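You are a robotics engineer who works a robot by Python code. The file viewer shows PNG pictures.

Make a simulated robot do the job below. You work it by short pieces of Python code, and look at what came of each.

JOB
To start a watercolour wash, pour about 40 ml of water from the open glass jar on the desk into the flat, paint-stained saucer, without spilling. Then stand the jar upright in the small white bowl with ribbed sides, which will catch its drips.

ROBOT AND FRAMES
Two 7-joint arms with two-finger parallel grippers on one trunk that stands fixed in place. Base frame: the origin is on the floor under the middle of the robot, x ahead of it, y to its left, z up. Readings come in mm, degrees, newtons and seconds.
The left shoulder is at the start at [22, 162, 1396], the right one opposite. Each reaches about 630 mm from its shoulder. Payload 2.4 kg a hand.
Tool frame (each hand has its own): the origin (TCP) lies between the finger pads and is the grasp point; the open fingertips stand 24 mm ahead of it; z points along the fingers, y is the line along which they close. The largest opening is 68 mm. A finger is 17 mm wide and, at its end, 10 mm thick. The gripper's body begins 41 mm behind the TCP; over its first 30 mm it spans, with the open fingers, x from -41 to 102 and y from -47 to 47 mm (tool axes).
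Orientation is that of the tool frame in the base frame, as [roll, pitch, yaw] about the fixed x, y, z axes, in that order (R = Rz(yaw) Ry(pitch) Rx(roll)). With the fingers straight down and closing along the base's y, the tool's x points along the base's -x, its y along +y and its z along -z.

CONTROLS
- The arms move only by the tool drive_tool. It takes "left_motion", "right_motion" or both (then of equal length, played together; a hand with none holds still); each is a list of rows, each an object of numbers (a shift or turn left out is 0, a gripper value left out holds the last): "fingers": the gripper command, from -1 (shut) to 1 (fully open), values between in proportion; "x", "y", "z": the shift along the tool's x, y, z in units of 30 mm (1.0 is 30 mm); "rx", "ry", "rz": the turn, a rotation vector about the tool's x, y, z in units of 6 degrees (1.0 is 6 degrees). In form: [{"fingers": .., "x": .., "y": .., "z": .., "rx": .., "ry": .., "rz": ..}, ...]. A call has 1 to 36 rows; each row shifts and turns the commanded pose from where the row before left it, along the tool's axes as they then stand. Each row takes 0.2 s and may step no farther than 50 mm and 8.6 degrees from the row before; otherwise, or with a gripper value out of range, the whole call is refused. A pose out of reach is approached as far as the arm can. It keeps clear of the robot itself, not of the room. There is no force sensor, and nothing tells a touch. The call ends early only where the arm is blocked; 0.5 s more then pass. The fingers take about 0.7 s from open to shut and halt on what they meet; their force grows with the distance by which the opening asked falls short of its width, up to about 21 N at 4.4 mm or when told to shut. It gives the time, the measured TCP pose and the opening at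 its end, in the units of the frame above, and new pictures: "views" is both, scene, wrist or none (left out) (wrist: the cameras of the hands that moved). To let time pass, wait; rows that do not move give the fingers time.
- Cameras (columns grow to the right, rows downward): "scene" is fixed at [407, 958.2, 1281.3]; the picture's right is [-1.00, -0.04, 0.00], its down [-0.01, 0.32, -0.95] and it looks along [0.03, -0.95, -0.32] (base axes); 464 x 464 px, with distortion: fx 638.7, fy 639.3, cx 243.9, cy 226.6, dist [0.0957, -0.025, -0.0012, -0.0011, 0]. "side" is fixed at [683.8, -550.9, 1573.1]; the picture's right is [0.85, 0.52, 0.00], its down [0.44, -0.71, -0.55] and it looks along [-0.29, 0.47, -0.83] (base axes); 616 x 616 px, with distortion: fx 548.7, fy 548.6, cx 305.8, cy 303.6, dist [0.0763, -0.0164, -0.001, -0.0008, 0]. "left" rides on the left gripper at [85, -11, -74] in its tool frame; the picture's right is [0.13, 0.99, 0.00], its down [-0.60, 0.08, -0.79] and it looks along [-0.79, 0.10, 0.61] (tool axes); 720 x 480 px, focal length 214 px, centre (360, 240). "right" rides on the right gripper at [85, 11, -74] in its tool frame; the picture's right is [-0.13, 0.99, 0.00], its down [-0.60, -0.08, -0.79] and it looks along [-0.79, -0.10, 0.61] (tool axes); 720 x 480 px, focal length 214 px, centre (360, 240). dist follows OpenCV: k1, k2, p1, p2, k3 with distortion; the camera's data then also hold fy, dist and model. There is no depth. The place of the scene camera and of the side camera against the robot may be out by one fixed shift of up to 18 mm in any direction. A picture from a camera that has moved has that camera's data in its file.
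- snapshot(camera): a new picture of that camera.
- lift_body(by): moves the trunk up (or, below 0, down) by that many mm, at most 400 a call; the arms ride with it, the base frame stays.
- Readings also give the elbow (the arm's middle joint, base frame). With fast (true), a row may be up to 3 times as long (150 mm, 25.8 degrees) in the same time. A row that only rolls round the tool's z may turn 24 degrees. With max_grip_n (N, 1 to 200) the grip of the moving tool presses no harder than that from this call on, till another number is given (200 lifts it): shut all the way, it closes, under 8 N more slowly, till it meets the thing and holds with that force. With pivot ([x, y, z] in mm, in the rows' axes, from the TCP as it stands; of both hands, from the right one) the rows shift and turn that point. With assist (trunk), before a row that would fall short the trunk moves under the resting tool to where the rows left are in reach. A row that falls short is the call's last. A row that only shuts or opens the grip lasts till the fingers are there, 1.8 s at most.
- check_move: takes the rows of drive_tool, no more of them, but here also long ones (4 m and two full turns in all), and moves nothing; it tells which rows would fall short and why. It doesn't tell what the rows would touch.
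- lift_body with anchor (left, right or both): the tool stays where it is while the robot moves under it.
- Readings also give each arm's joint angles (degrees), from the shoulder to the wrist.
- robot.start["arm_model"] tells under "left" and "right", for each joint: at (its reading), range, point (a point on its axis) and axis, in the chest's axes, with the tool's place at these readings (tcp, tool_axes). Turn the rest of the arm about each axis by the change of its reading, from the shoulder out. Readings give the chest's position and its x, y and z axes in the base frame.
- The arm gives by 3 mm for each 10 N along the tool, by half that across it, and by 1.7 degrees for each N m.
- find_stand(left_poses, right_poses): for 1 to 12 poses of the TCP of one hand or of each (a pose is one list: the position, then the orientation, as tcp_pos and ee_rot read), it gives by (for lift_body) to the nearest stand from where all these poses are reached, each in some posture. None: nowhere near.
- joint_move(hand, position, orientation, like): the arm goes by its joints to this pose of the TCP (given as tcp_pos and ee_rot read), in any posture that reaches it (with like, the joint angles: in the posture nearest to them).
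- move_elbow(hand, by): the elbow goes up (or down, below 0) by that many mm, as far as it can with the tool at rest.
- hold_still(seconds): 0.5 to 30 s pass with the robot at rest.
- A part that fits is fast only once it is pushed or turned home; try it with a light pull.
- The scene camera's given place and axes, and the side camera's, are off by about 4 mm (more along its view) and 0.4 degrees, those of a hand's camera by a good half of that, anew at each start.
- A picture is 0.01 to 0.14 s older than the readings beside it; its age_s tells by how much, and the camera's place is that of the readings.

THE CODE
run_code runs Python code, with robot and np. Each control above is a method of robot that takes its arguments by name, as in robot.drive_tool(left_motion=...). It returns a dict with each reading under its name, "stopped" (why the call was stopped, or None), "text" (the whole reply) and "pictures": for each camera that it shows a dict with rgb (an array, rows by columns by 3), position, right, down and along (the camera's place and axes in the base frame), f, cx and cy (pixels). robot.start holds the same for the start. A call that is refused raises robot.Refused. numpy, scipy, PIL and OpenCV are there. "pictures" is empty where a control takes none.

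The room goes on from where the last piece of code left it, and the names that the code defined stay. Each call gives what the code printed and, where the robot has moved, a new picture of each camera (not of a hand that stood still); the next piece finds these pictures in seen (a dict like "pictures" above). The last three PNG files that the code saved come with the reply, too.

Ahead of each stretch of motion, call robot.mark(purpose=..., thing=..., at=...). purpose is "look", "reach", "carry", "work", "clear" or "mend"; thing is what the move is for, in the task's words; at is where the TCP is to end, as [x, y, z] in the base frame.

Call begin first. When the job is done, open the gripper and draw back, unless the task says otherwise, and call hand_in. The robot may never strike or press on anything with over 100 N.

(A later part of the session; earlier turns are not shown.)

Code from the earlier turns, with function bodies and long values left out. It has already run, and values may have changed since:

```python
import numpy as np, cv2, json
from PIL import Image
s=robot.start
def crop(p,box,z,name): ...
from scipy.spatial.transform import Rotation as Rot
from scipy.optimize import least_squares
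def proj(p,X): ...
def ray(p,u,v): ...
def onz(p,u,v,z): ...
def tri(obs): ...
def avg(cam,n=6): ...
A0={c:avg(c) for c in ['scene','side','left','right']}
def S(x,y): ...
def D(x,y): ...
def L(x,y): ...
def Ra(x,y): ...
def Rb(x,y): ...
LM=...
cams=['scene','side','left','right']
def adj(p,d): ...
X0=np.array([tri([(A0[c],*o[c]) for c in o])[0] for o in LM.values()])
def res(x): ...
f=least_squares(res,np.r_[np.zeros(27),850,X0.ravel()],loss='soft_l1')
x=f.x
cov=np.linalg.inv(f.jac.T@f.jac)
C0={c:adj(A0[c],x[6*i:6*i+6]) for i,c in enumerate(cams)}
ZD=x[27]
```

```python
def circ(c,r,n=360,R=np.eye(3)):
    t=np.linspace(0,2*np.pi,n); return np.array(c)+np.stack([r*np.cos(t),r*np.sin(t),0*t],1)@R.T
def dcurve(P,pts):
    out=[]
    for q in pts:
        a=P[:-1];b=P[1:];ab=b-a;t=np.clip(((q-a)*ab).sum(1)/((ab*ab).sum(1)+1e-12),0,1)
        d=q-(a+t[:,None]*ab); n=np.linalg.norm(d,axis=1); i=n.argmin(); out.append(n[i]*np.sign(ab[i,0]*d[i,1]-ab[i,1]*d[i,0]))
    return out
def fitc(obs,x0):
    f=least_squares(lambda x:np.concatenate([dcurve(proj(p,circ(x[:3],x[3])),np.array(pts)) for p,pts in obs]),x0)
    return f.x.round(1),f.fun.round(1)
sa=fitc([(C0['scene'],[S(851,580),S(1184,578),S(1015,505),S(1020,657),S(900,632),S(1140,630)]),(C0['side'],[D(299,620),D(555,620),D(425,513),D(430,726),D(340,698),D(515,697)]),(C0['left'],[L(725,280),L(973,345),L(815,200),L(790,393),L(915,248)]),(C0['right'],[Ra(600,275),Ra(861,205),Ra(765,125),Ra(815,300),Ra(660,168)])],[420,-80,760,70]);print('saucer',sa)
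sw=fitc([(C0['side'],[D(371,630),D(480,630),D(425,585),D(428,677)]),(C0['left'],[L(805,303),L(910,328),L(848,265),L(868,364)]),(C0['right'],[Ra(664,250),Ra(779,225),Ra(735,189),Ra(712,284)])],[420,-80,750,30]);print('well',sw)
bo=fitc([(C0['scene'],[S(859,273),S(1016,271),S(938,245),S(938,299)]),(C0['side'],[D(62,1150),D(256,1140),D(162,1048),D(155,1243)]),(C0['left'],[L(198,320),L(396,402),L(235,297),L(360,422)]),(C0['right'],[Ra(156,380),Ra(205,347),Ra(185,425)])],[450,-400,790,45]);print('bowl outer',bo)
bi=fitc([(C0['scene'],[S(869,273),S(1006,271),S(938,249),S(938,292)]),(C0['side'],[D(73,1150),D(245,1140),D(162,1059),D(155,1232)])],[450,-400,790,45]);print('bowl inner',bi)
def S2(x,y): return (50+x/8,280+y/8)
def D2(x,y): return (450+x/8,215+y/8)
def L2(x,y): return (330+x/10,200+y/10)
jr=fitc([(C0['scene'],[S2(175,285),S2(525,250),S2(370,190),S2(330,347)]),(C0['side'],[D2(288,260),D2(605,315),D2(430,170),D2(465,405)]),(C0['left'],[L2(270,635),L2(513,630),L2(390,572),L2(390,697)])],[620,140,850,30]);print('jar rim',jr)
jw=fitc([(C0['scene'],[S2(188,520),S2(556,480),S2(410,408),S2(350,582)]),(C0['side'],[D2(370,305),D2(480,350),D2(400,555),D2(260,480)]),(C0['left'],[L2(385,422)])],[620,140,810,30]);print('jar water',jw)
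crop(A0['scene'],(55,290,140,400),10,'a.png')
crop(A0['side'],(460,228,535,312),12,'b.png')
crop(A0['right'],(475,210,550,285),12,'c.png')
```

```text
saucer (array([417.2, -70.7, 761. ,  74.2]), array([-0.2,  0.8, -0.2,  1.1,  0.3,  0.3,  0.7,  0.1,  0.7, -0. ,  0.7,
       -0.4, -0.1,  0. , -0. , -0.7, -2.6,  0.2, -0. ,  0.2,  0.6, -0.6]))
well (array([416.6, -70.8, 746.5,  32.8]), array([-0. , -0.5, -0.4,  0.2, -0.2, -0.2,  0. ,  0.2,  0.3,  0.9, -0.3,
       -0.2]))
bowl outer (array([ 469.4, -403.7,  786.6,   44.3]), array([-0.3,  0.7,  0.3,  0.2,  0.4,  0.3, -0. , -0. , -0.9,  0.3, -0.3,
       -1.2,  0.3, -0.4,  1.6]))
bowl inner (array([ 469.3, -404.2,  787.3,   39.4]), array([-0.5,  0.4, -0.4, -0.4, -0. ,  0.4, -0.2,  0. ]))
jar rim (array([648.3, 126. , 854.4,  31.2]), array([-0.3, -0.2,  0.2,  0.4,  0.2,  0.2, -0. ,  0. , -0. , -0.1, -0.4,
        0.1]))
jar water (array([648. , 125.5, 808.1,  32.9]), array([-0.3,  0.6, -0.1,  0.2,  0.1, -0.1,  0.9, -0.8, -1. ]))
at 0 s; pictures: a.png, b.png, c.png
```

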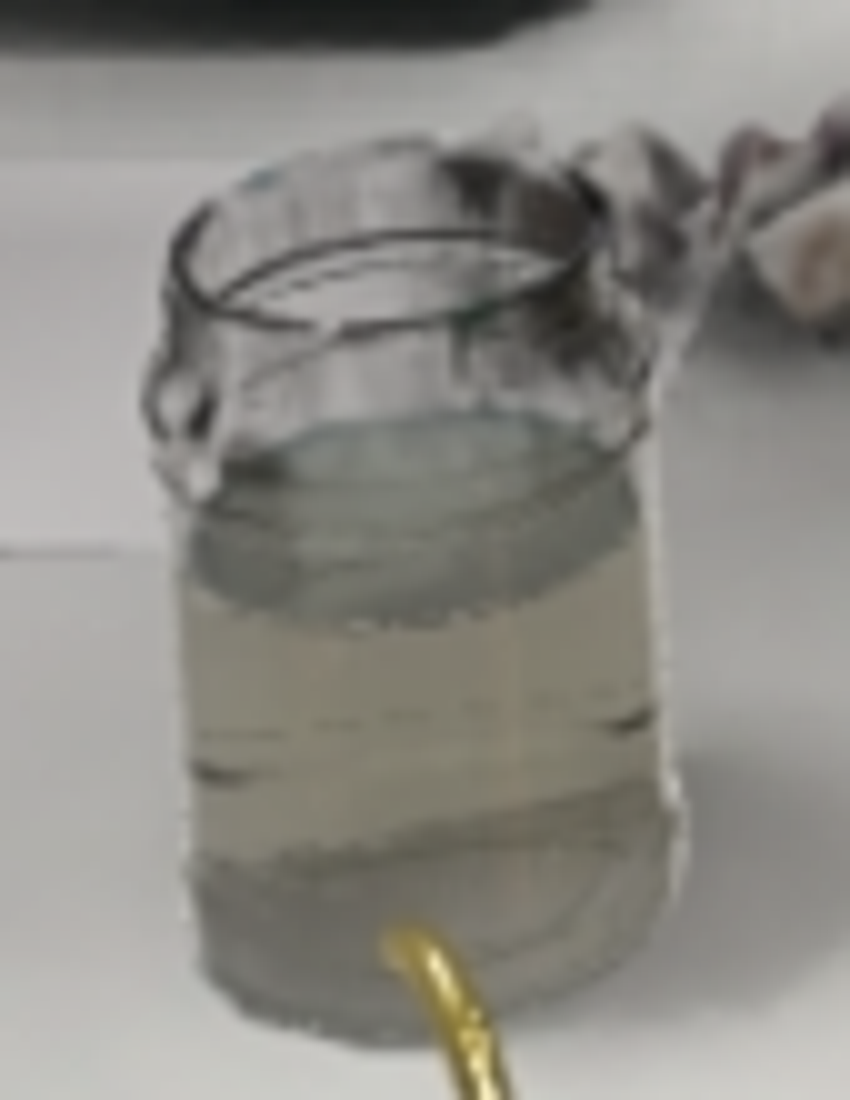

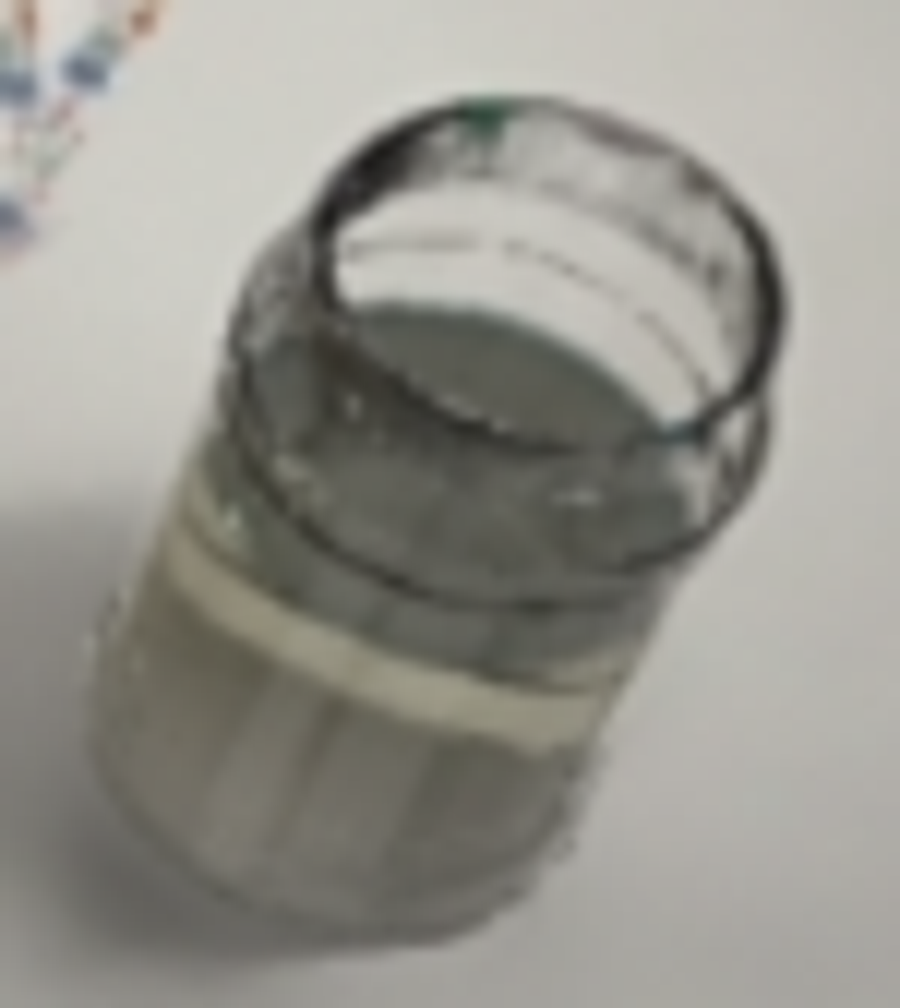

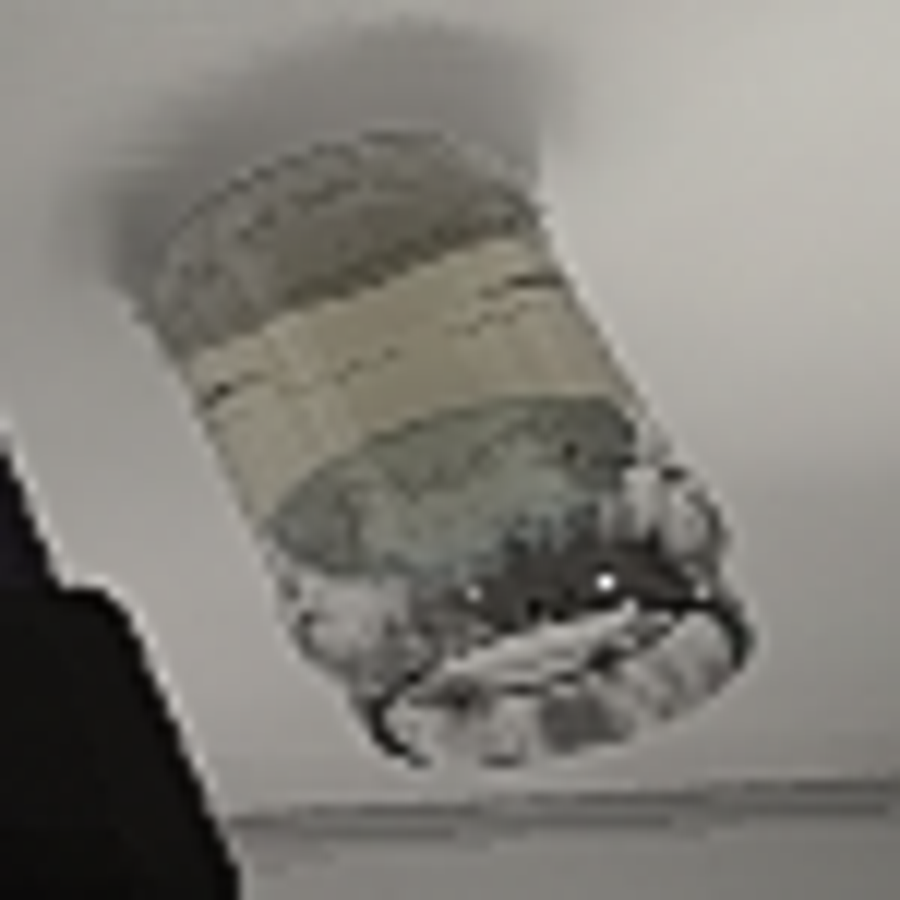

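```python
JC=np.array([648.3,126.0])
def unwrap(p,c,name,zs=(730,870),z=8,rr=50):
    # picture on the vertical plane through the axis facing the camera; silhouettes lie in it
    d=np.array(c)-p['position'][:2]; d/=np.linalg.norm(d); n=np.array([d[1],-d[0]])
    a=np.arange(-rr,rr,1/z); h=np.arange(zs[1],zs[0],-1/z)
    Aa,H=np.meshgrid(a,h)
    X=np.stack([c[0]+Aa*n[0],c[1]+Aa*n[1],H],-1).reshape(-1,3)
    uv=(proj(p,X)-0.5).reshape(*Aa.shape,2).astype(np.float32)
    im=cv2.remap(p['rgb'],uv[...,0],uv[...,1],cv2.INTER_CUBIC)
    im=np.clip((im.astype(float)-40)*1.5,0,255).astype(np.uint8)
    for r in (-40,-34,-30,0,30,34,40):
        xx=int((r+rr)*z)
        for yy in range(0,im.shape[0],16): cv2.line(im,(xx,yy),(xx,yy+3),(255,0,0) if abs(r)==34 else (0,0,255),1)
    for hh in range(int(np.ceil(zs[0]/10)*10),int(zs[1]),10):
        yy=int((zs[1]-hh)*z); cv2.line(im,(0,yy),(40,yy),(255,0,0),1); cv2.putText(im,str(hh),(0,yy-3),0,0.5,(255,0,0),1)
    Image.fromarray(im).save(name); return im
unwrap(C0['scene'],JC,'a.png');unwrap(C0['left'],JC,'b.png');unwrap(C0['right'],JC,'c.png')
```

```text
at 0 s; pictures: a.png, b.png, c.png
```

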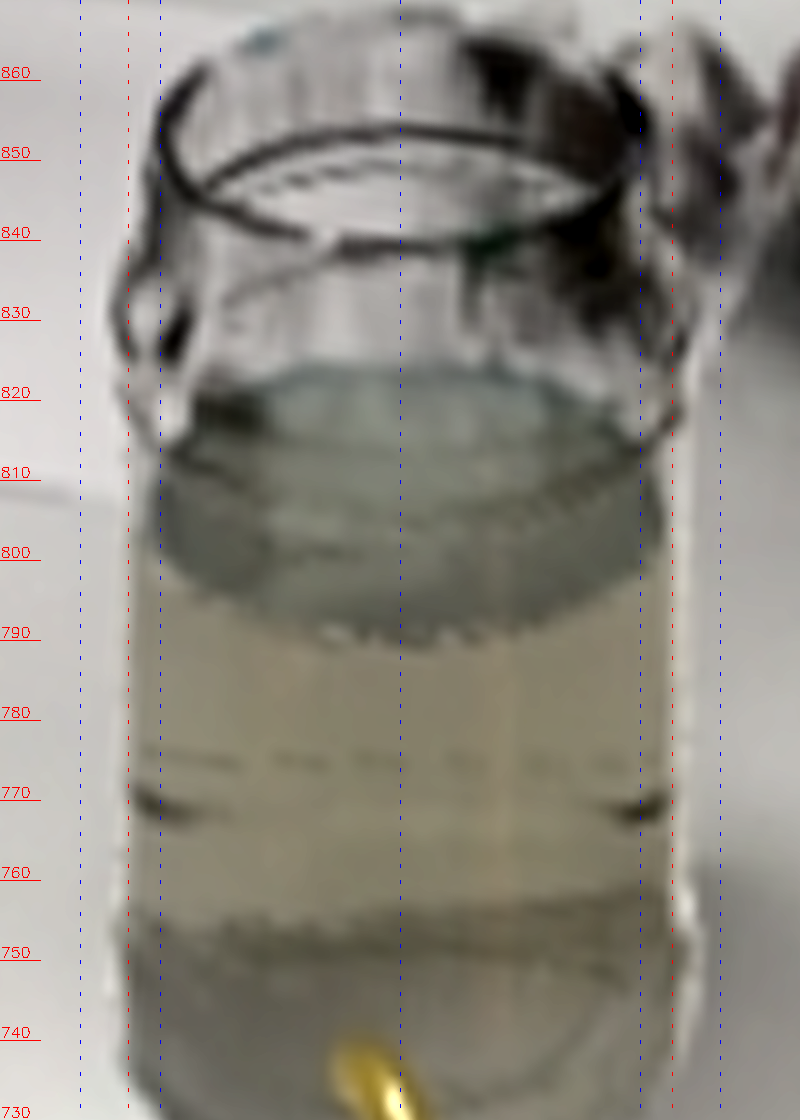

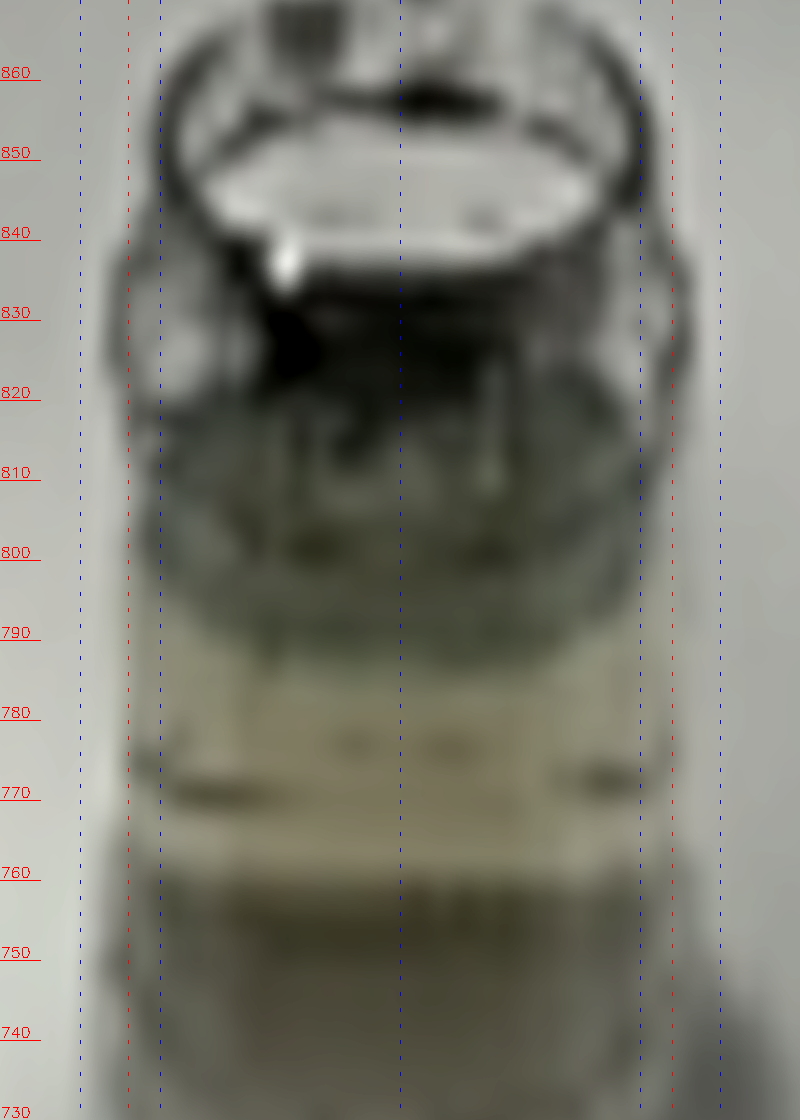

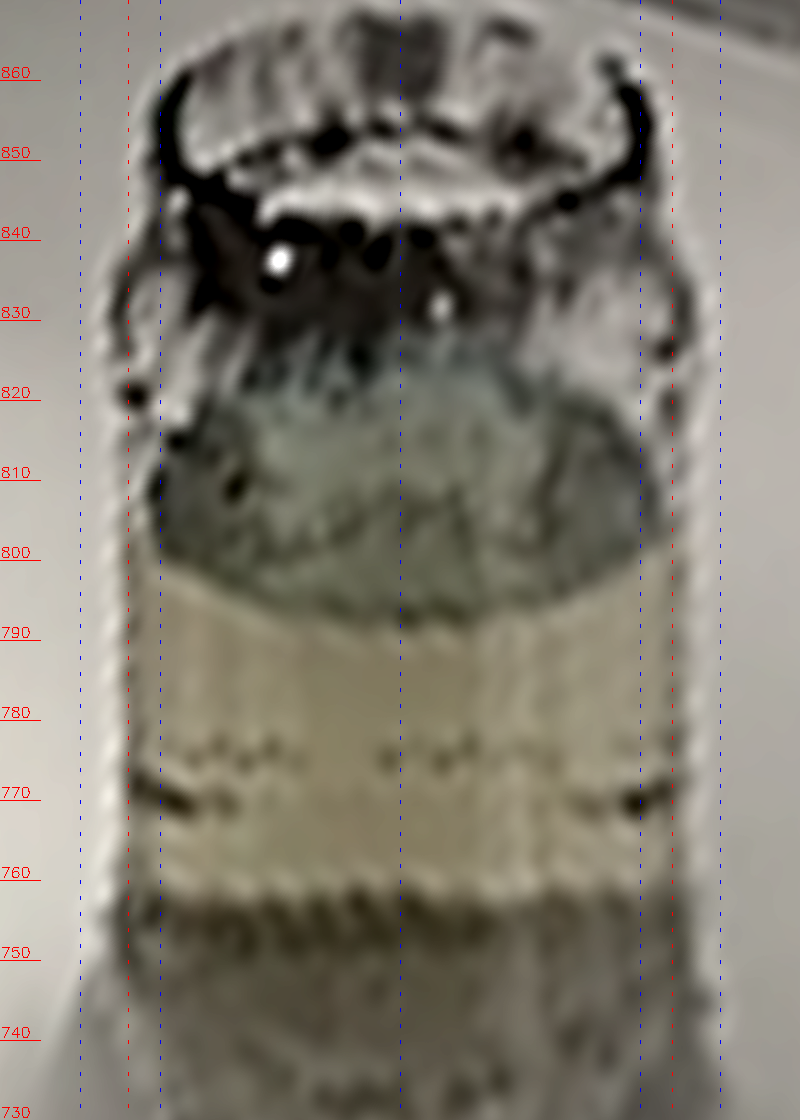

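```python
def eul(R): return list(Rot.from_matrix(R).as_euler('xyz',degrees=True))
def mat(e): return Rot.from_euler('xyz',e,degrees=True).as_matrix()
def gR(az,el,camup=True):
    # fingers point at azimuth az, el degrees below level; closing axis level
    a,e=np.radians([az,el]); z=np.array([np.cos(a)*np.cos(e),np.sin(a)*np.cos(e),-np.sin(e)])
    x=np.array([np.cos(a)*np.sin(e),np.sin(a)*np.sin(e),np.cos(e)])*(1 if camup else -1)
    return np.stack([x,np.cross(z,x),z],1)
def pose(p,R): return [float(v) for v in list(p)+eul(R)]
print(robot.find_stand(left_poses=[pose([640,126,850],gR(0,0))]))
for hand in ['left','right']:
    for nm,pt in [('jar',[648,126,850]),('bowl',[469,-404,856])]:
        for el in [0,30,60,90]:
            out=[]
            for az in [-90,-60,-30,0,30,60,90]:
                r=robot.find_stand(**{hand+'_poses':[pose(pt,gR(az,el))]})
                out.append(r.get('by'))
            print(hand,nm,el,out)
```

```text
code7:10: UserWarning: Gimbal lock detected. Setting third angle to zero since it is not possible to uniquely determine all angles.
  print(robot.find_stand(left_poses=[pose([640,126,850],gR(0,0))]))
{'stopped': None, 'text': 'by: -600.0', 'by': -600.0, 'pictures': {}}
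code7:16: UserWarning: Gimbal lock detected. Setting third angle to zero since it is not possible to uniquely determine all angles.
  r=robot.find_stand(**{hand+'_poses':[pose(pt,gR(az,el))]})
left jar 0 [None, None, -600.0, -600.0, -600.0, None, None]
left jar 30 [None, None, -600.0, -500.0, None, None, None]
left jar 60 [None, None, None, None, None, None, None]
left jar 90 [None, None, None, None, None, None, None]
left bowl 0 [None, None, None, None, None, None, None]
left bowl 30 [None, None, None, None, None, None, None]
left bowl 60 [None, None, None, None, None, None, None]
left bowl 90 [None, None, None, None, None, None, None]
right jar 0 [None, None, None, None, None, None, None]
right jar 30 [None, None, None, None, None, None, None]
right jar 60 [None, None, None, None, None, None, None]
right jar 90 [None, None, None, None, None, None, None]
right bowl 0 [-600.0, -400.0, -400.0, -400.0, -600.0, None, None]
right bowl 30 [-500.0, -400.0, -400.0, -400.0, -500.0, None, None]
right bowl 60 [-500.0, -500.0, -400.0, -400.0, -400.0, None, None]
right bowl 90 [None, None, None, None, None, None, None]
at 0 s; pictures: scene, side
```

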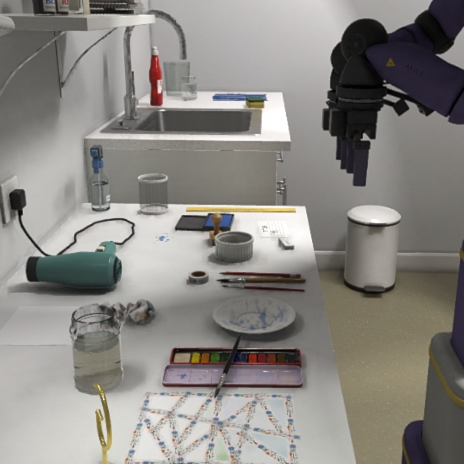

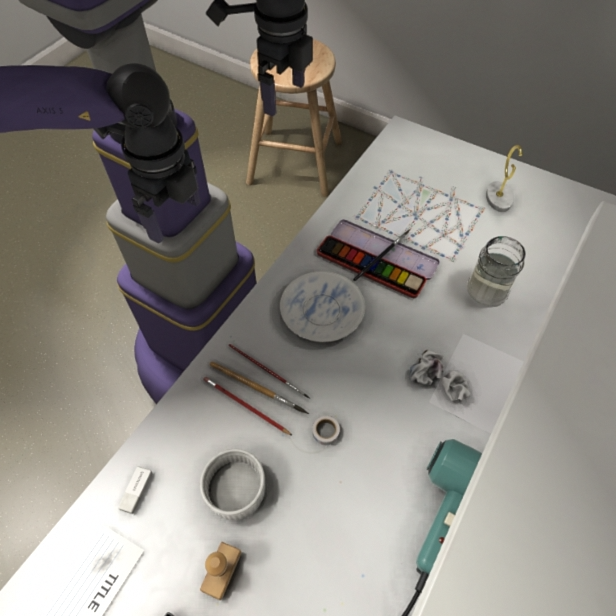

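```python
import time, warnings
warnings.filterwarnings('ignore')
t0=time.time()
for el in [0,10,15,20,25,30,35,40,45]:
    print(el,[robot.find_stand(left_poses=[pose([636,128,852],gR(az,el+0.01))])['by'] for az in [-45,-30,-15,-5,10]],[robot.find_stand(left_poses=[pose([648,126,850],gR(az,el+0.01))])['by'] for az in [-45,-30,-15,-5,10]])
print(time.time()-t0)
def rows_to(p0,R0,p1,R1,n=1):
    rv=Rot.from_matrix(R0.T@R1).as_rotvec(); out=[];R=R0
    for i in range(n):
        d=R.T@(np.array(p1)-p0)/n/30; r=np.degrees(rv)/n/6
        out.append(dict(x=float(d[0]),y=float(d[1]),z=float(d[2]),rx=float(r[0]),ry=float(r[1]),rz=float(r[2]))); R=R@Rot.from_rotvec(rv/n).as_matrix()
    return out
pl=np.array(s['left_tcp_pos']);Rl=mat(s['left_ee_rot'])
r=robot.check_move(left_motion=rows_to(pl,Rl,[640,126,850],gR(-5,20),4)); print(r)
print([m for m in dir(robot) if not m.startswith('_')])
```

```text
0 [-600.0, -600.0, -600.0, -600.0, -600.0] [-600.0, -600.0, -600.0, -600.0, -600.0]
10 [-600.0, -600.0, -600.0, -600.0, -600.0] [-600.0, -600.0, -600.0, -600.0, -600.0]
15 [-600.0, -600.0, -600.0, -600.0, -600.0] [None, -600.0, -600.0, -600.0, -600.0]
20 [-600.0, -600.0, -600.0, -600.0, -600.0] [None, -600.0, -600.0, -600.0, -600.0]
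25 [None, -600.0, -600.0, -600.0, -600.0] [None, -600.0, -600.0, -600.0, -600.0]
30 [None, -500.0, -500.0, -500.0, -500.0] [None, -600.0, -500.0, -500.0, -500.0]
35 [None, -500.0, -500.0, -500.0, -500.0] [None, None, -500.0, -500.0, -500.0]
40 [None, None, -500.0, -500.0, -500.0] [None, None, None, None, None]
45 [None, None, None, None, None] [None, None, None, None, None]
8.006801128387451
{'stopped': None, 'text': 'left hand would fall short: row 2, 3, 4 (row 2: the arm is stretched; short by 27.0 mm and 10.0 degrees; the last pose is in reach with the trunk moved by -400.0 mm; with assist the robot looks for a place from which the rows are in reach)', 'left hand would fall short': 'row 2, 3, 4 (row 2: the arm is stretched; short by 27.0 mm and 10.0 degrees; the last pose is in reach with the trunk moved by -400.0 mm; with assist the robot looks for a place from which the rows are in reach)', 'pictures': {}}
['Refused', 'start']
at 0 s; pictures: scene, side
```

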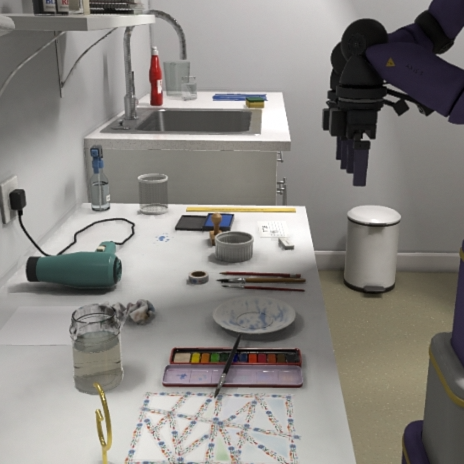

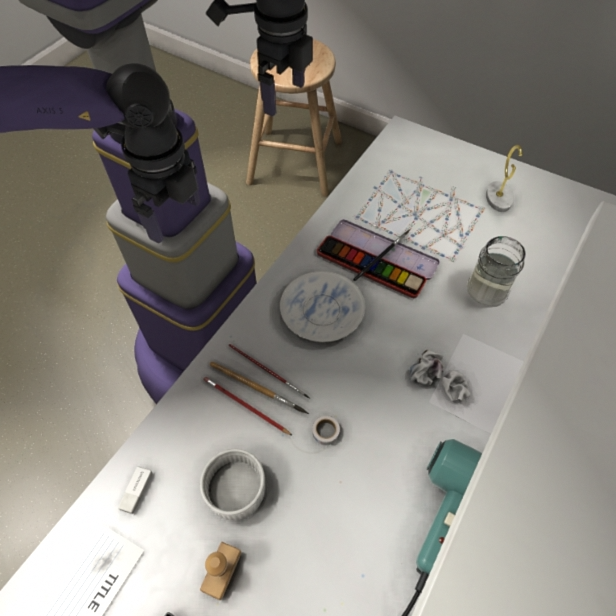

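```python
import re
def cm(hand,p,R):
    p0=np.array(s[hand+'_tcp_pos']);R0=mat(s[hand+'_ee_rot'])
    return robot.check_move(**{hand+'_motion':rows_to(p0,R0,p,R,1)})['text']
for z in [1396,1200,1000,900,850,800]:
    o=[]
    for x in range(600,760,10):
        b=robot.find_stand(left_poses=[pose([x,162,z],gR(0,0.01))])['by']
        t=cm('left',[x,162,z],gR(0,0.01)); m=re.search(r'trunk moved by (-?[\d.]+)',t)
        o.append((x,b,m.group(1) if m else ('ok' if 'short' not in t else 'no')))
    print(z,o)
print(t)
```

```text
1396 [(600, 0.0, 'ok'), (610, 0.0, 'ok'), (620, 0.0, 'ok'), (630, None, 'ok'), (640, None, 'ok'), (650, None, 'ok'), (660, None, 'no'), (670, None, 'no'), (680, None, 'no'), (690, None, 'no'), (700, None, 'no'), (710, None, 'no'), (720, None, 'no'), (730, None, 'no'), (740, None, 'no'), (750, None, 'no')]
1200 [(600, -200.0, 'ok'), (610, -200.0, 'ok'), (620, -200.0, '-150.0'), (630, -200.0, '-50.0'), (640, -200.0, '-100.0'), (650, None, '-150.0'), (660, None, '-150.0'), (670, None, 'no'), (680, None, 'no'), (690, None, 'no'), (700, None, 'no'), (710, None, 'no'), (720, None, 'no'), (730, None, 'no'), (740, None, 'no'), (750, None, 'no')]
1000 [(600, -400.0, '-250.0'), (610, -500.0, '-250.0'), (620, -500.0, '-300.0'), (630, -500.0, '-300.0'), (640, -500.0, '-350.0'), (650, -500.0, '-350.0'), (660, -500.0, '-400.0'), (670, -500.0, '-350.0'), (680, None, '-350.0'), (690, None, '-400.0'), (700, None, '-450.0'), (710, None, 'no'), (720, None, 'no'), (730, None, 'no'), (740, None, 'no'), (750, None, 'no')]
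900 [(600, -500.0, '-350.0'), (610, -500.0, '-350.0'), (620, -500.0, '-350.0'), (630, -600.0, '-400.0'), (640, -600.0, '-400.0'), (650, -600.0, '-400.0'), (660, -600.0, '-450.0'), (670, -600.0, '-500.0'), (680, -600.0, '-500.0'), (690, -600.0, '-550.0'), (700, -600.0, '-450.0'), (710, None, '-500.0'), (720, None, '-550.0'), (730, None, 'no'), (740, None, 'no'), (750, None, 'no')]
850 [(600, -500.0, '-350.0'), (610, -500.0, '-400.0'), (620, -500.0, '-400.0'), (630, -600.0, '-400.0'), (640, -600.0, '-450.0'), (650, -600.0, '-450.0'), (660, -600.0, '-450.0'), (670, -600.0, '-500.0'), (680, -600.0, '-500.0'), (690, -600.0, '-550.0'), (700, -600.0, '-600.0'), (710, -600.0, '-500.0'), (720, None, '-550.0'), (730, None, '-600.0'), (740, None, 'no'), (750, None, 'no')]
800 [(600, -500.0, '-400.0'), (610, -500.0, '-400.0'), (620, -600.0, '-450.0'), (630, -600.0, '-450.0'), (640, -600.0, '-450.0'), (650, -600.0, '-500.0'), (660, -600.0, '-500.0'), (670, -600.0, '-500.0'), (680, -600.0, '-550.0'), (690, -600.0, '-550.0'), (700, -600.0, '-600.0'), (710, -600.0, '-550.0'), (720, None, '-550.0'), (730, None, '-600.0'), (740, None, '-600.0'), (750, None, 'no')]
left hand would fall short: row 1 (row 1: the arm is stretched; short by 411.0 mm and 132.0 degrees; no clear posture reaches the last pose from here; with assist the robot looks for a place from which the rows are in reach)
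at 0 s; pictures: scene, side
```

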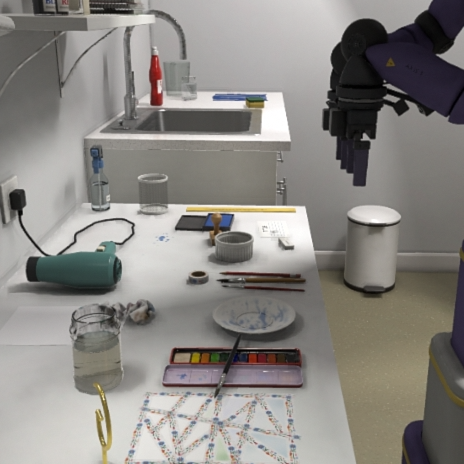

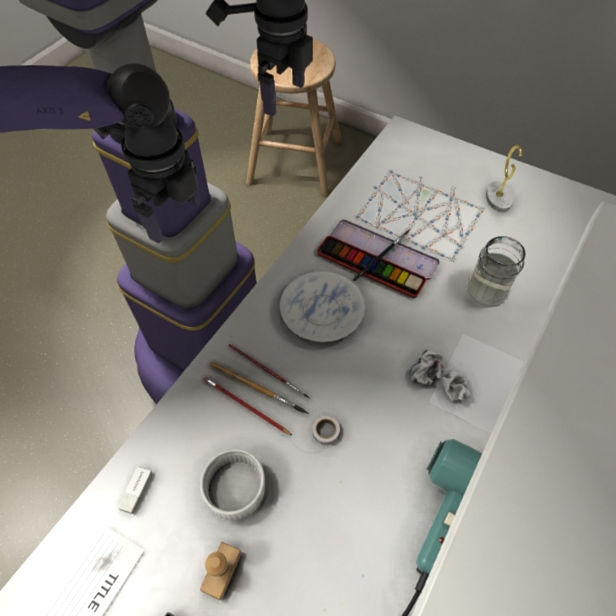

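```python
for el in [0.01,5,10,15,20]:
    o=[]
    for az in [15,22,28,35]:
        R=gR(az,el); p=np.array([648.3,126,848.5])-14*R[:,2]
        t=cm('right',p,R); m=re.search(r'trunk moved by (-?[\d.]+)',t)
        o.append((az,robot.find_stand(right_poses=[pose(p,R)])['by'],m.group(1) if m else 'no'))
    print(el,o)
print('stool feet',[onz(C0['side'],u,v,0).round() for u,v in [(249,184),(326,195),(339,144),(270,133)]])
for z in (550,600,650,700): print('seat',z,[onz(C0['side'],u,v,z).round() for u,v in [(293,62),(250,62),(336,62),(293,90)]])
print('desk edge',[onz(C0['side'],u,v,ZD).round() for u,v in [(395,115),(256,284),(180,375),(0,590)]])
# shelf front edge
for z in (1200,1250,1300): print('shelf',z,[onz(C0['side'],u,v,z).round() for u,v in [(602,202),(522,365),(412,615)]],[onz(C0['scene'],u,v,z).round() for u,v in [(155,15),(88,15)]])
print('shelf corner',tri([(C0['scene'],88,16),(C0['side'],602,202)]))
# shoulder locus from the planner's reach limits
def lim(dirn,by):
    d=np.array(dirn,float);d/=np.linalg.norm(d); c=np.array([22-by*0.12,-162,1396+by]); lo,hi=480,700
    az=np.degrees(np.arctan2(d[1],d[0])); el=-np.degrees(np.arcsin(d[2]))+0.01
    for i in range(7):
        m=(lo+hi)/2; b=robot.find_stand(right_poses=[pose(c+m*d,gR(az,el))])['by']
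        if b is not None and b>=by: lo=m
        else: hi=m
    return c+lo*d
for by in [0,-200,-400,-500,-600]:
    pts=np.array([lim(d,by) for d in [(1,0,-0.3),(1,0,-1),(0.3,-1,-0.4),(0.5,-0.5,-2),(1,-1,-0.3),(1,0.4,-0.3)]])
    f=least_squares(lambda x:np.linalg.norm(pts-[x[0],-162,x[1]],axis=1)-x[2],[22,1396+by,600]); print(by,f.x.round(),f.fun.round())
```

```text
0.01 [(15, None, '-500.0'), (22, -600.0, '-500.0'), (28, -600.0, '-500.0'), (35, -600.0, '-500.0')]
5 [(15, None, '-500.0'), (22, -600.0, '-500.0'), (28, -600.0, '-500.0'), (35, -600.0, '-500.0')]
10 [(15, None, '-500.0'), (22, None, '-500.0'), (28, None, '-500.0'), (35, None, '-500.0')]
15 [(15, None, '-500.0'), (22, None, '-500.0'), (28, None, '-500.0'), (35, None, '-500.0')]
20 [(15, None, '-550.0'), (22, None, '-500.0'), (28, None, '-500.0'), (35, None, '-550.0')]
stool feet [array([-375.,  723.,    0.]), array([-82., 833.,   0.]), array([-187., 1118.,    0.]), array([-474., 1023.,    0.])]
seat 550 [array([-192.,  784.,  550.]), array([-304.,  713.,  550.]), array([-78., 854., 550.]), array([-118.,  667.,  550.])]
seat 600 [array([-149.,  718.,  600.]), array([-256.,  651.,  600.]), array([-41., 785., 600.]), array([-79., 608., 600.])]
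seat 650 [array([-106.,  653.,  650.]), array([-208.,  589.,  650.]), array([ -4., 716., 650.]), array([-40., 548., 650.])]
seat 700 [array([-64., 588., 700.]), array([-160.,  527.,  700.]), array([ 33., 647., 700.]), array([ -1., 488., 700.])]
desk edge [array([283., 483., 742.]), array([282., -84., 742.]), array([ 282., -302.,  742.]), array([ 282., -663.,  742.])]
shelf 1200 [array([ 713., -103., 1200.]), array([ 709., -297., 1200.]), array([ 709., -484., 1200.])] [array([ 2066., -9108.,  1200.]), array([ 2630., -7462.,  1200.])]
shelf 1250 [array([ 707., -163., 1250.]), array([ 704., -331., 1250.]), array([ 704., -492., 1250.])] [array([  936., -2266.,  1250.]), array([ 1117., -1737.,  1250.])]
shelf 1300 [array([ 702., -224., 1300.]), array([ 700., -364., 1300.]), array([ 699., -500., 1300.])] [array([-194., 4576., 1300.]), array([-396., 3987., 1300.])]
shelf corner (array([ 705.53560286, -178.3146746 , 1262.1882999 ]), [array([-0.3, -0.1]), array([-0.7,  0.1])])
0 [  22. 1396.  540.] [0. 0. 0. 0. 0. 0.]
-200 [  34. 1196.  540.] [-0.  0.  0. -0. -0.  1.]
-400 [ 64. 993. 539.] [-1.  0.  0. -0. -0.  1.]
-500 [ 85. 890. 539.] [-0. -0.  0.  0. -0.  0.]
-600 [111. 788. 605.] [-1.  0.  0. -0. -1.  1.]
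at 0 s; pictures: scene, side
```

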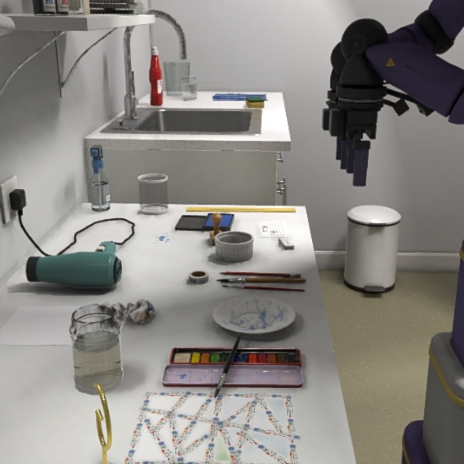

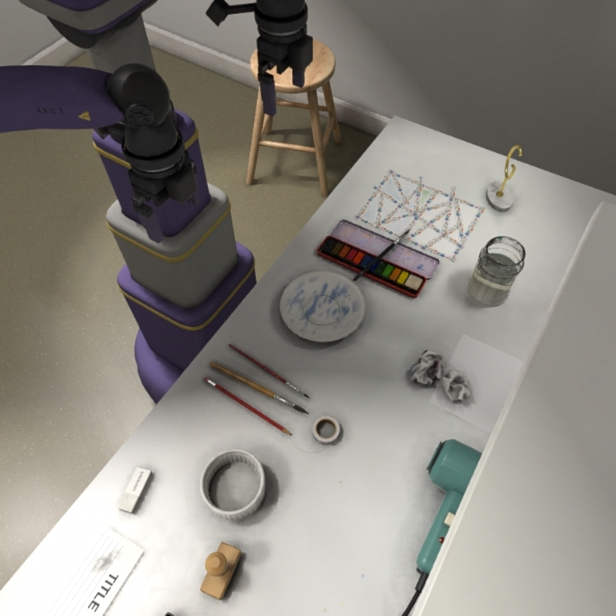

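```python
AM=s['arm_model']
def fk(hand,q,ch):
    m=AM[hand]; R=np.eye(3); t=np.zeros(3); pts=[];axs=[]
    for i in range(7):
        a=np.array(m['axis'][i]);a=a/np.linalg.norm(a); p=np.array(m['point'][i])
        pts.append(R@p+t); axs.append(R@a)
        Ri=Rot.from_rotvec(a*np.radians(q[i]-m['at'][i])).as_matrix()
        t=R@(p-Ri@p)+t; R=R@Ri
    Rt=Rot.from_matrix(np.array(m['tool_axes']).T).as_matrix()
    cp,cR=ch
    return cp+cR@(R@np.array(m['tcp'])+t), cR@R@Rt, cp+np.array(pts)@cR.T, np.array(axs)@cR.T
def chest(r): return np.array(r['chest position']),Rot.from_matrix(np.array(r['chest axes']).T).as_matrix()
def chest_guess(by):
    x=np.interp(-by,[0,200,400,500,600],[22,34,64,85,111]); z=np.interp(-by,[0,200,400,500,600],[1396,1196,993,890,788])
    R=Rot.from_euler('y',0.7-by*0.022,degrees=True).as_matrix(); return np.array([x,-2,z])-R@[15.9,0,0],R
print(fk('right',s['right_joint angles'],chest(s))[0],fk('left',s['left_joint angles'],chest(s))[0])
def ik(hand,q,ch,p,R,it=30):
    q=np.array(q,float); lo,hi=np.array(AM[hand]['range']).T
    for k in range(it):
        pp,RR,pts,axs=fk(hand,q,ch)
        e=np.r_[(p-pp)/200,Rot.from_matrix(R@RR.T).as_rotvec()]
        if np.linalg.norm(e)<1e-4: break
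        J=np.vstack([np.cross(axs,pp-pts).T/200,axs.T])
        q=np.clip(q+np.degrees(J.T@np.linalg.solve(J@J.T+1e-3*np.eye(6),e)),lo,hi)
    return q,np.linalg.norm(e)*200
def slerp(R0,R1,t): return R0@Rot.from_rotvec(t*Rot.from_matrix(R0.T@R1).as_rotvec()).as_matrix()
def Rz(a): return Rot.from_euler('z',a,degrees=True).as_matrix()
def sim(hand,q,path,every=4):
    for i,(p,R,ch) in enumerate(path):
        q,e=ik(hand,q,ch,np.array(p,float),R)
        if i%every==every-1 or i==len(path)-1:
            pts=fk(hand,q,ch)[2]; print(i,np.round(p),q.round(),'err',round(e,1),'elbow',pts[3].round(),'wrist',pts[5].round())
    return q
pr=np.array(s['right_tcp_pos'])+[0,0,-120]; Rr=mat(s['right_ee_rot'])
Rg=gR(27,8); pg=np.array([648.3,126,848.5])-14*Rg[:,2]; p1=np.array([450,25,925.])
for sgn in (1,-1):
    print('roll',sgn)
    path=[]
    for t in np.linspace(0,1,25)[1:]:
        R=gR(27*t,90-82*t)@Rz(sgn*180*(1-t)); path.append((pr+(p1-pr)*t,R,chest_guess(-120)))
    for t in np.linspace(0,1,9)[1:]: path.append((p1,Rg,chest_guess(-120-400*t)))
    for t in np.linspace(0,1,13)[1:]: path.append((p1+(pg-p1)*t,Rg,chest_guess(-520)))
    q=sim('right',s['right_joint angles'],path)
```

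```text
[ 256.27625607 -199.81577003 1032.231927  ] [ 268.19368246   55.64062996 1068.5339219 ]
roll 1
3 [ 292. -164.  913.] [ 21.  47. -51. 112.  33. -76.  17.] err 0.0 elbow [ 100. -324. 1112.] wrist [ 253. -167. 1074.]
7 [ 324. -126.  915.] [ 27.  44. -62. 110.  19. -66.  -5.] err 0.0 elbow [ 117. -311. 1109.] wrist [ 248. -138. 1063.]
11 [355. -88. 918.] [ 33.  39. -73. 104.   4. -55. -25.] err 0.0 elbow [ 137. -295. 1107.] wrist [ 249. -114. 1043.]
15 [387. -51. 920.] [ 38.  33. -82.  93. -16. -45. -40.] err 0.0 elbow [ 157. -270. 1103.] wrist [ 258.  -92. 1016.]
19 [418. -13. 923.] [ 41.  23. -87.  77. -43. -37. -45.] err 0.0 elbow [ 173. -233. 1097.] wrist [276. -72. 984.]
23 [450.  25. 925.] [ 45.   8. -94.  47. -79. -38. -34.] err 0.0 elbow [ 187. -169. 1095.] wrist [304. -50. 948.]
27 [450.  25. 925.] [  62.   30.  -80.  111.  -19.  -52. -100.] err 0.0 elbow [ 234. -261.  952.] wrist [304. -50. 948.]
31 [450.  25. 925.] [  97.   28.  -64.  127.   25.  -77. -114.] err 0.0 elbow [ 312. -255.  862.] wrist [304. -50. 948.]
35 [512.  57. 900.] [  94.   20.  -68.  107.   19.  -64. -117.] err 0.0 elbow [ 322. -223.  848.] wrist [365. -18. 923.]
39 [574.  88. 875.] [  93.   10.  -71.   82.   15.  -48. -120.] err 0.0 elbow [ 329. -178.  843.] wrist [427.  13. 898.]
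43 [636. 120. 850.] [  96.   -9.  -74.   40.   19.  -25. -125.] err 0.0 elbow [ 322. -100.  855.] wrist [489.  45. 874.]
roll -1
3 [ 292. -164.  913.] [ 12.  40. -38. 112.  28. -81.  68.] err 0.0 elbow [  79. -304. 1089.] wrist [ 253. -167. 1074.]
7 [ 324. -126.  915.] [  7.  29. -33. 110.  13. -72.  90.] err 0.0 elbow [  66. -265. 1062.] wrist [ 248. -138. 1063.]
11 [355. -88. 918.] [  3.  16. -26. 104.   2. -57. 108.] err 0.0 elbow [  52. -216. 1043.] wrist [ 249. -114. 1043.]
15 [387. -51. 920.] [  2.   3. -19.  94.   0. -37. 122.] err 0.0 elbow [  49. -165. 1037.] wrist [ 258.  -92. 1016.]
19 [418. -13. 923.] [  7.  -4. -17.  77.  15. -14. 132.] err 0.0 elbow [  72. -139. 1041.] wrist [276. -72. 984.]
23 [450.  25. 925.] [ 27.   1. -45.  47.  42.  18. 159.] err 0.0 elbow [ 142. -149. 1064.] wrist [304. -50. 948.]
27 [450.  25. 925.] [ 13. -23. -11. 111.  13. -45. 148.] err 0.0 elbow [100. -65. 860.] wrist [304. -50. 948.]
31 [450.  25. 925.] [ 55. -23. -17. 127.  -4. -93. 172.] err 19.6 elbow [257. -62. 728.] wrist [307. -54. 945.]
35 [512.  57. 900.] [ 56. -23. -15. 107.  -3. -74. 172.] err 21.8 elbow [259. -63. 730.] wrist [370. -25. 919.]
39 [574.  88. 875.] [ 62. -23. -12.  82.  -2. -55. 172.] err 33.1 elbow [275. -64. 751.] wrist [435.  -2. 892.]
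43 [636. 120. 850.] [ 79. -23.  -2.  43.  -3. -31. 172.] err 61.2 elbow [303. -68. 810.] wrist [504.   7. 868.]
at 0 s; pictures: none, as the robot has not moved
```

```python
def rows_path(p0,R0,poses,fingers=None):
    out=[];p=np.array(p0,float);R=R0
    for i,(p1,R1) in enumerate(poses):
        d=R.T@(np.array(p1)-p)/30; r=np.degrees(Rot.from_matrix(R.T@R1).as_rotvec())/6
        row=dict(x=float(d[0]),y=float(d[1]),z=float(d[2]),rx=float(r[0]),ry=float(r[1]),rz=float(r[2]))
        if fingers is not None: row['fingers']=float(fingers if np.isscalar(fingers) else fingers[i])
        out.append(row); p=np.array(p1,float);R=R1
    return out
def ease(n,a=0.2):
    t=(np.arange(n)+0.5)/n; v=np.minimum(1,np.minimum(t,1-t)/a); v=np.sin(v*np.pi/2); return np.cumsum(v)/v.sum()
def mx(rows): return max(np.linalg.norm([r['x'],r['y'],r['z']])*30 for r in rows),max(np.linalg.norm([r['rx'],r['ry'],r['rz']])*6 for r in rows)
pr=np.array(s['right_tcp_pos']); p1=np.array([455,27,1070.]); pl1=np.array([140,335,1015.])
T=ease(28,0.15)
PR=[(pr+(p1-pr)*t,gR(27*t,90-82*t)@Rz(180*(1-t))) for t in T]
mid=np.array([265,290,1030.])
TL=np.r_[ease(18,0.3),np.ones(10)]
PL=[((1-t)**2*pl+2*t*(1-t)*mid+t*t*pl1,Rl) for t in TL]
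rr=rows_path(pr,Rr,PR); rl=rows_path(pl,Rl,PL); print(mx(rr),mx(rl))
print(robot.check_move(left_motion=rl,right_motion=rr)['text'])
q=sim('right',s['right_joint angles'],[(p,R,chest(s)) for p,R in PR]+[(p1,Rg,chest_guess(-b)) for b in range(50,401,50)]+[(p1-[0,0,b],Rg,chest_guess(-400-b)) for b in (30,60,90,120)])
q=sim('left',s['left_joint angles'],[(p,R,chest(s)) for p,R in PL[:18]]+[(pl1-[0,0,b],Rl,chest_guess(-b)) for b in range(52,521,52)])
```

```text
(np.float64(12.130772245277877), np.float64(8.900730610392394)) (np.float64(28.16557266214627), np.float64(0.0))
every row is in reach
3 [ 280. -179. 1034.] [ 18.  47. -48. 110.  39. -80.  27.] err 0.0 elbow [  92. -326. 1234.] wrist [ 256. -180. 1199.]
7 [ 311. -142. 1041.] [ 24.  45. -58. 111.  27. -71.   4.] err 0.0 elbow [ 109. -316. 1233.] wrist [ 251. -150. 1195.]
11 [ 342. -106. 1047.] [ 30.  42. -68. 108.  14. -61. -17.] err 0.0 elbow [ 127. -303. 1232.] wrist [ 250. -124. 1184.]
15 [ 373.  -69. 1053.] [ 36.  37. -77. 101.  -1. -52. -35.] err 0.0 elbow [ 148. -285. 1232.] wrist [ 255. -102. 1165.]
19 [ 404.  -32. 1060.] [ 41.  30. -85.  89. -21. -42. -47.] err 0.0 elbow [ 167. -259. 1230.] wrist [ 268.  -82. 1141.]
23 [ 436.    4. 1066.] [ 43.  20. -89.  72. -49. -36. -49.] err 0.0 elbow [ 181. -219. 1225.] wrist [ 290.  -61. 1112.]
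27 [ 455.   27. 1070.] [ 45.  11. -93.  55. -71. -36. -43.] err 0.0 elbow [ 190. -182. 1225.] wrist [ 309.  -48. 1093.]
31 [ 455.   27. 1070.] [ 69.  29. -83. 107. -13. -50. -97.] err 0.0 elbow [ 234. -257. 1102.] wrist [ 309.  -48. 1093.]
35 [ 455.   27. 1070.] [ 104.   29.  -70.  116.   31.  -68. -113.] err 0.0 elbow [ 284. -256. 1020.] wrist [ 309.  -48. 1093.]
39 [455.  27. 950.] [ 107.   29.  -68.  123.   31.  -74. -111.] err 0.0 elbow [ 310. -257.  899.] wrist [309. -48. 973.]
3 [ 267.  120. 1056.] [   5.    9.  -17.  111.   10. -112.   21.] err 0.0 elbow [  65.  190. 1162.] wrist [ 267.  119. 1222.]
7 [ 244.  221. 1039.] [  -5.   21.   -2.  113.   22. -105.   10.] err 0.0 elbow [  26.  249. 1172.] wrist [ 244.  221. 1205.]
11 [ 202.  293. 1025.] [-18.  28.  12. 111.  30. -96.   0.] err 0.0 elbow [ -20.  280. 1191.] wrist [ 202.  293. 1191.]
15 [ 150.  331. 1016.] [-32.  29.  23. 112.  36. -88.  -8.] err 0.0 elbow [ -66.  287. 1211.] wrist [ 150.  330. 1182.]
19 [140. 335. 911.] [-34.  29.  25. 113.  37. -86.  -9.] err 0.0 elbow [ -74.  286. 1113.] wrist [ 140.  334. 1077.]
23 [140. 335. 703.] [-35.  27.  27. 116.  38. -84. -10.] err 0.0 elbow [-72. 283. 914.] wrist [140. 334. 869.]
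27 [140. 335. 495.] [-41.  24.  32. 120.  40. -79. -12.] err 0.0 elbow [-65. 273. 723.] wrist [140. 334. 661.]
at 0 s; pictures: scene, side
```

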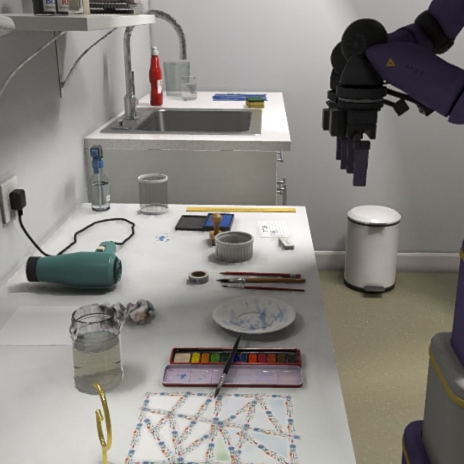

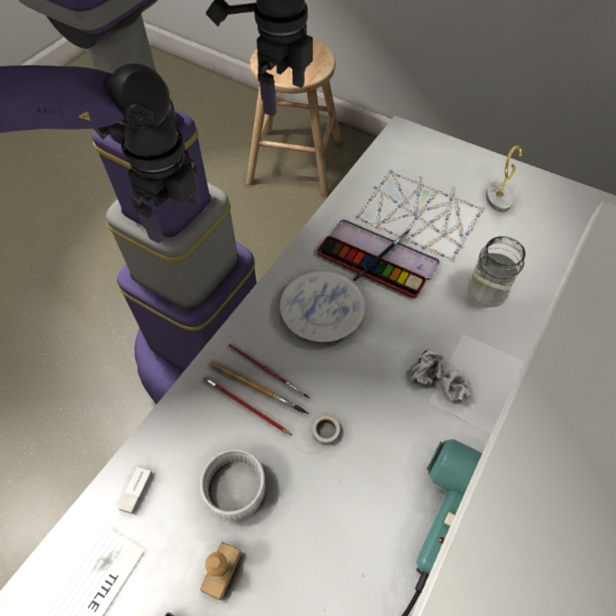

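```python
T=ease(31,0.15)
PR=[(pr+(p1-pr)*t,gR(27*t,90-82*t)@Rz(180*(1-t))) for t in T]
TL=np.r_[ease(18,0.3),np.ones(13)]
PL=[((1-t)**2*pl+2*t*(1-t)*mid+t*t*pl1,Rl) for t in TL]
rr=rows_path(pr,Rr,PR); rl=rows_path(pl,Rl,PL); print(mx(rr),mx(rl))
robot.mark(purpose='reach',thing='open glass jar',at=[float(v) for v in p1])
r=robot.drive_tool(left_motion=rl,right_motion=rr); print(r['text'])
```

```text
(np.float64(10.957826898219484), np.float64(8.036335429414649)) (np.float64(28.16557266214627), np.float64(0.0))
time_s: 7.4
left_tcp_pos: [138.3, 336.0, 1014.8]
left_ee_rot: [179.9, 0.0, 179.9]
left_opening: 67.8
left_joint angles: [-35.0, 28.2, 24.9, 113.2, 36.4, -86.9, -8.9]
left_elbow: [-74.8, 287.3, 1215.4]
right_tcp_pos: [453.2, 30.2, 1072.2]
right_ee_rot: [-179.7, -82.3, 26.8]
right_opening: 68.1
right_joint angles: [45.5, 12.2, -93.9, 58.4, -68.3, -37.9, -45.6]
right_elbow: [191.0, -187.4, 1226.9]
left joints allow a turn about the tool's z of: [210.0, -160.0]
right joints allow a turn about the tool's z of: [220.0, -150.0]
trunk travel left (down, up): [-609.0, 241.0]
chest position: [6.5, 2.7, 1395.4]
chest axes: [[0.9999, 0.0, -0.0123], [0.0, 1.0, -0.0014], [0.0123, 0.0014, 0.9999]]
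at 7 s; pictures: scene, right, left, side
```

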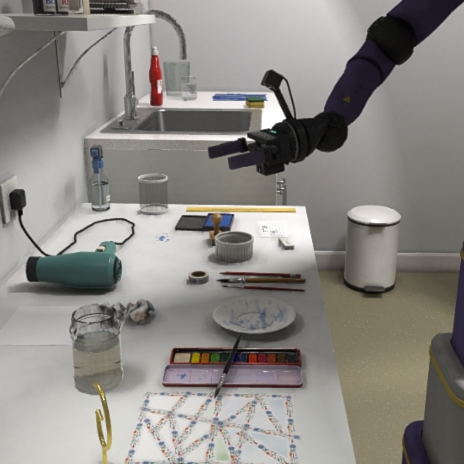

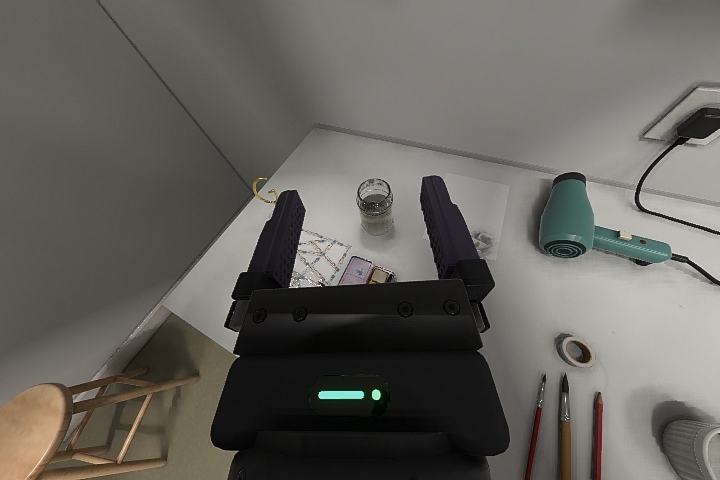

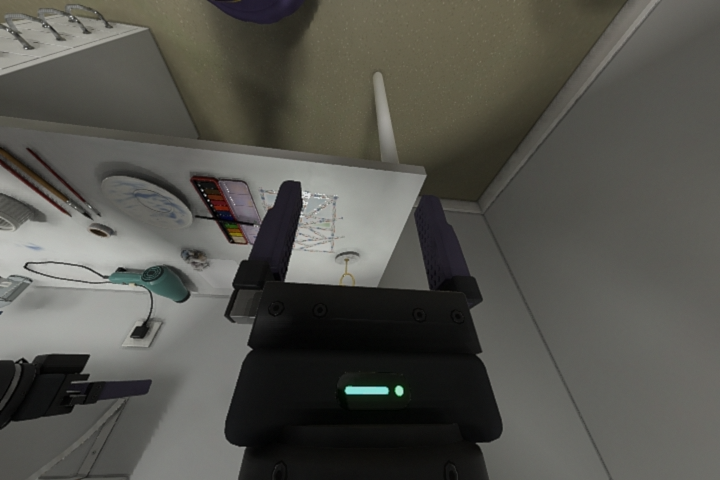

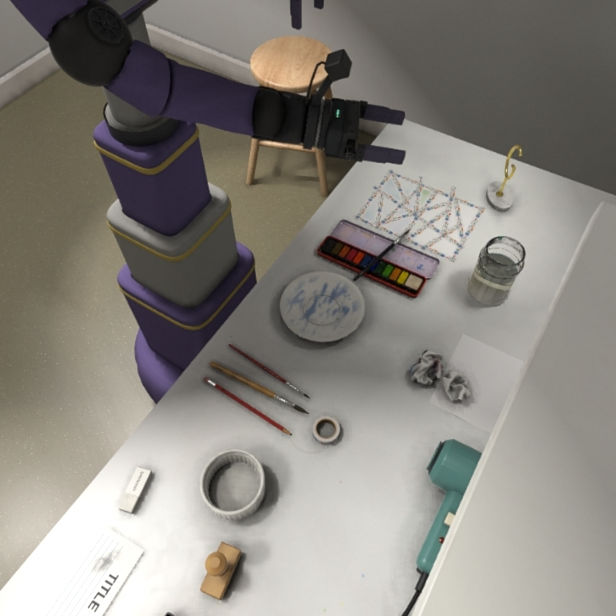

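```python
A1={c:avg(c,4) for c in ['right','scene','side']}; r1=r
robot.mark(purpose='reach',thing='open glass jar',at=[float(v) for v in r['right_tcp_pos']])
r=robot.lift_body(by=-400,anchor='right'); print(r['text'])
```

```text
time_s: 14.0
left_tcp_pos: [137.5, 335.7, 616.6]
left_ee_rot: [179.9, 0.0, 179.9]
left_opening: 67.8
left_joint angles: [-40.9, 33.0, 26.2, 118.2, 41.9, -76.4, -4.1]
left_elbow: [-71.6, 303.4, 852.8]
right_tcp_pos: [452.2, 29.1, 1073.0]
right_ee_rot: [179.8, -82.2, 27.2]
right_opening: 68.1
right_joint angles: [110.0, 29.9, -74.9, 117.3, 31.8, -66.5, -108.4]
right_elbow: [279.5, -259.8, 1036.7]
trunk travel left (down, up): [-209.0, 641.0]
chest position: [47.6, 1.1, 996.3]
chest axes: [[0.9836, -0.0002, -0.1802], [0.0, 1.0, -0.0013], [0.1802, 0.0012, 0.9836]]
at 14 s; pictures: scene, left, side
```

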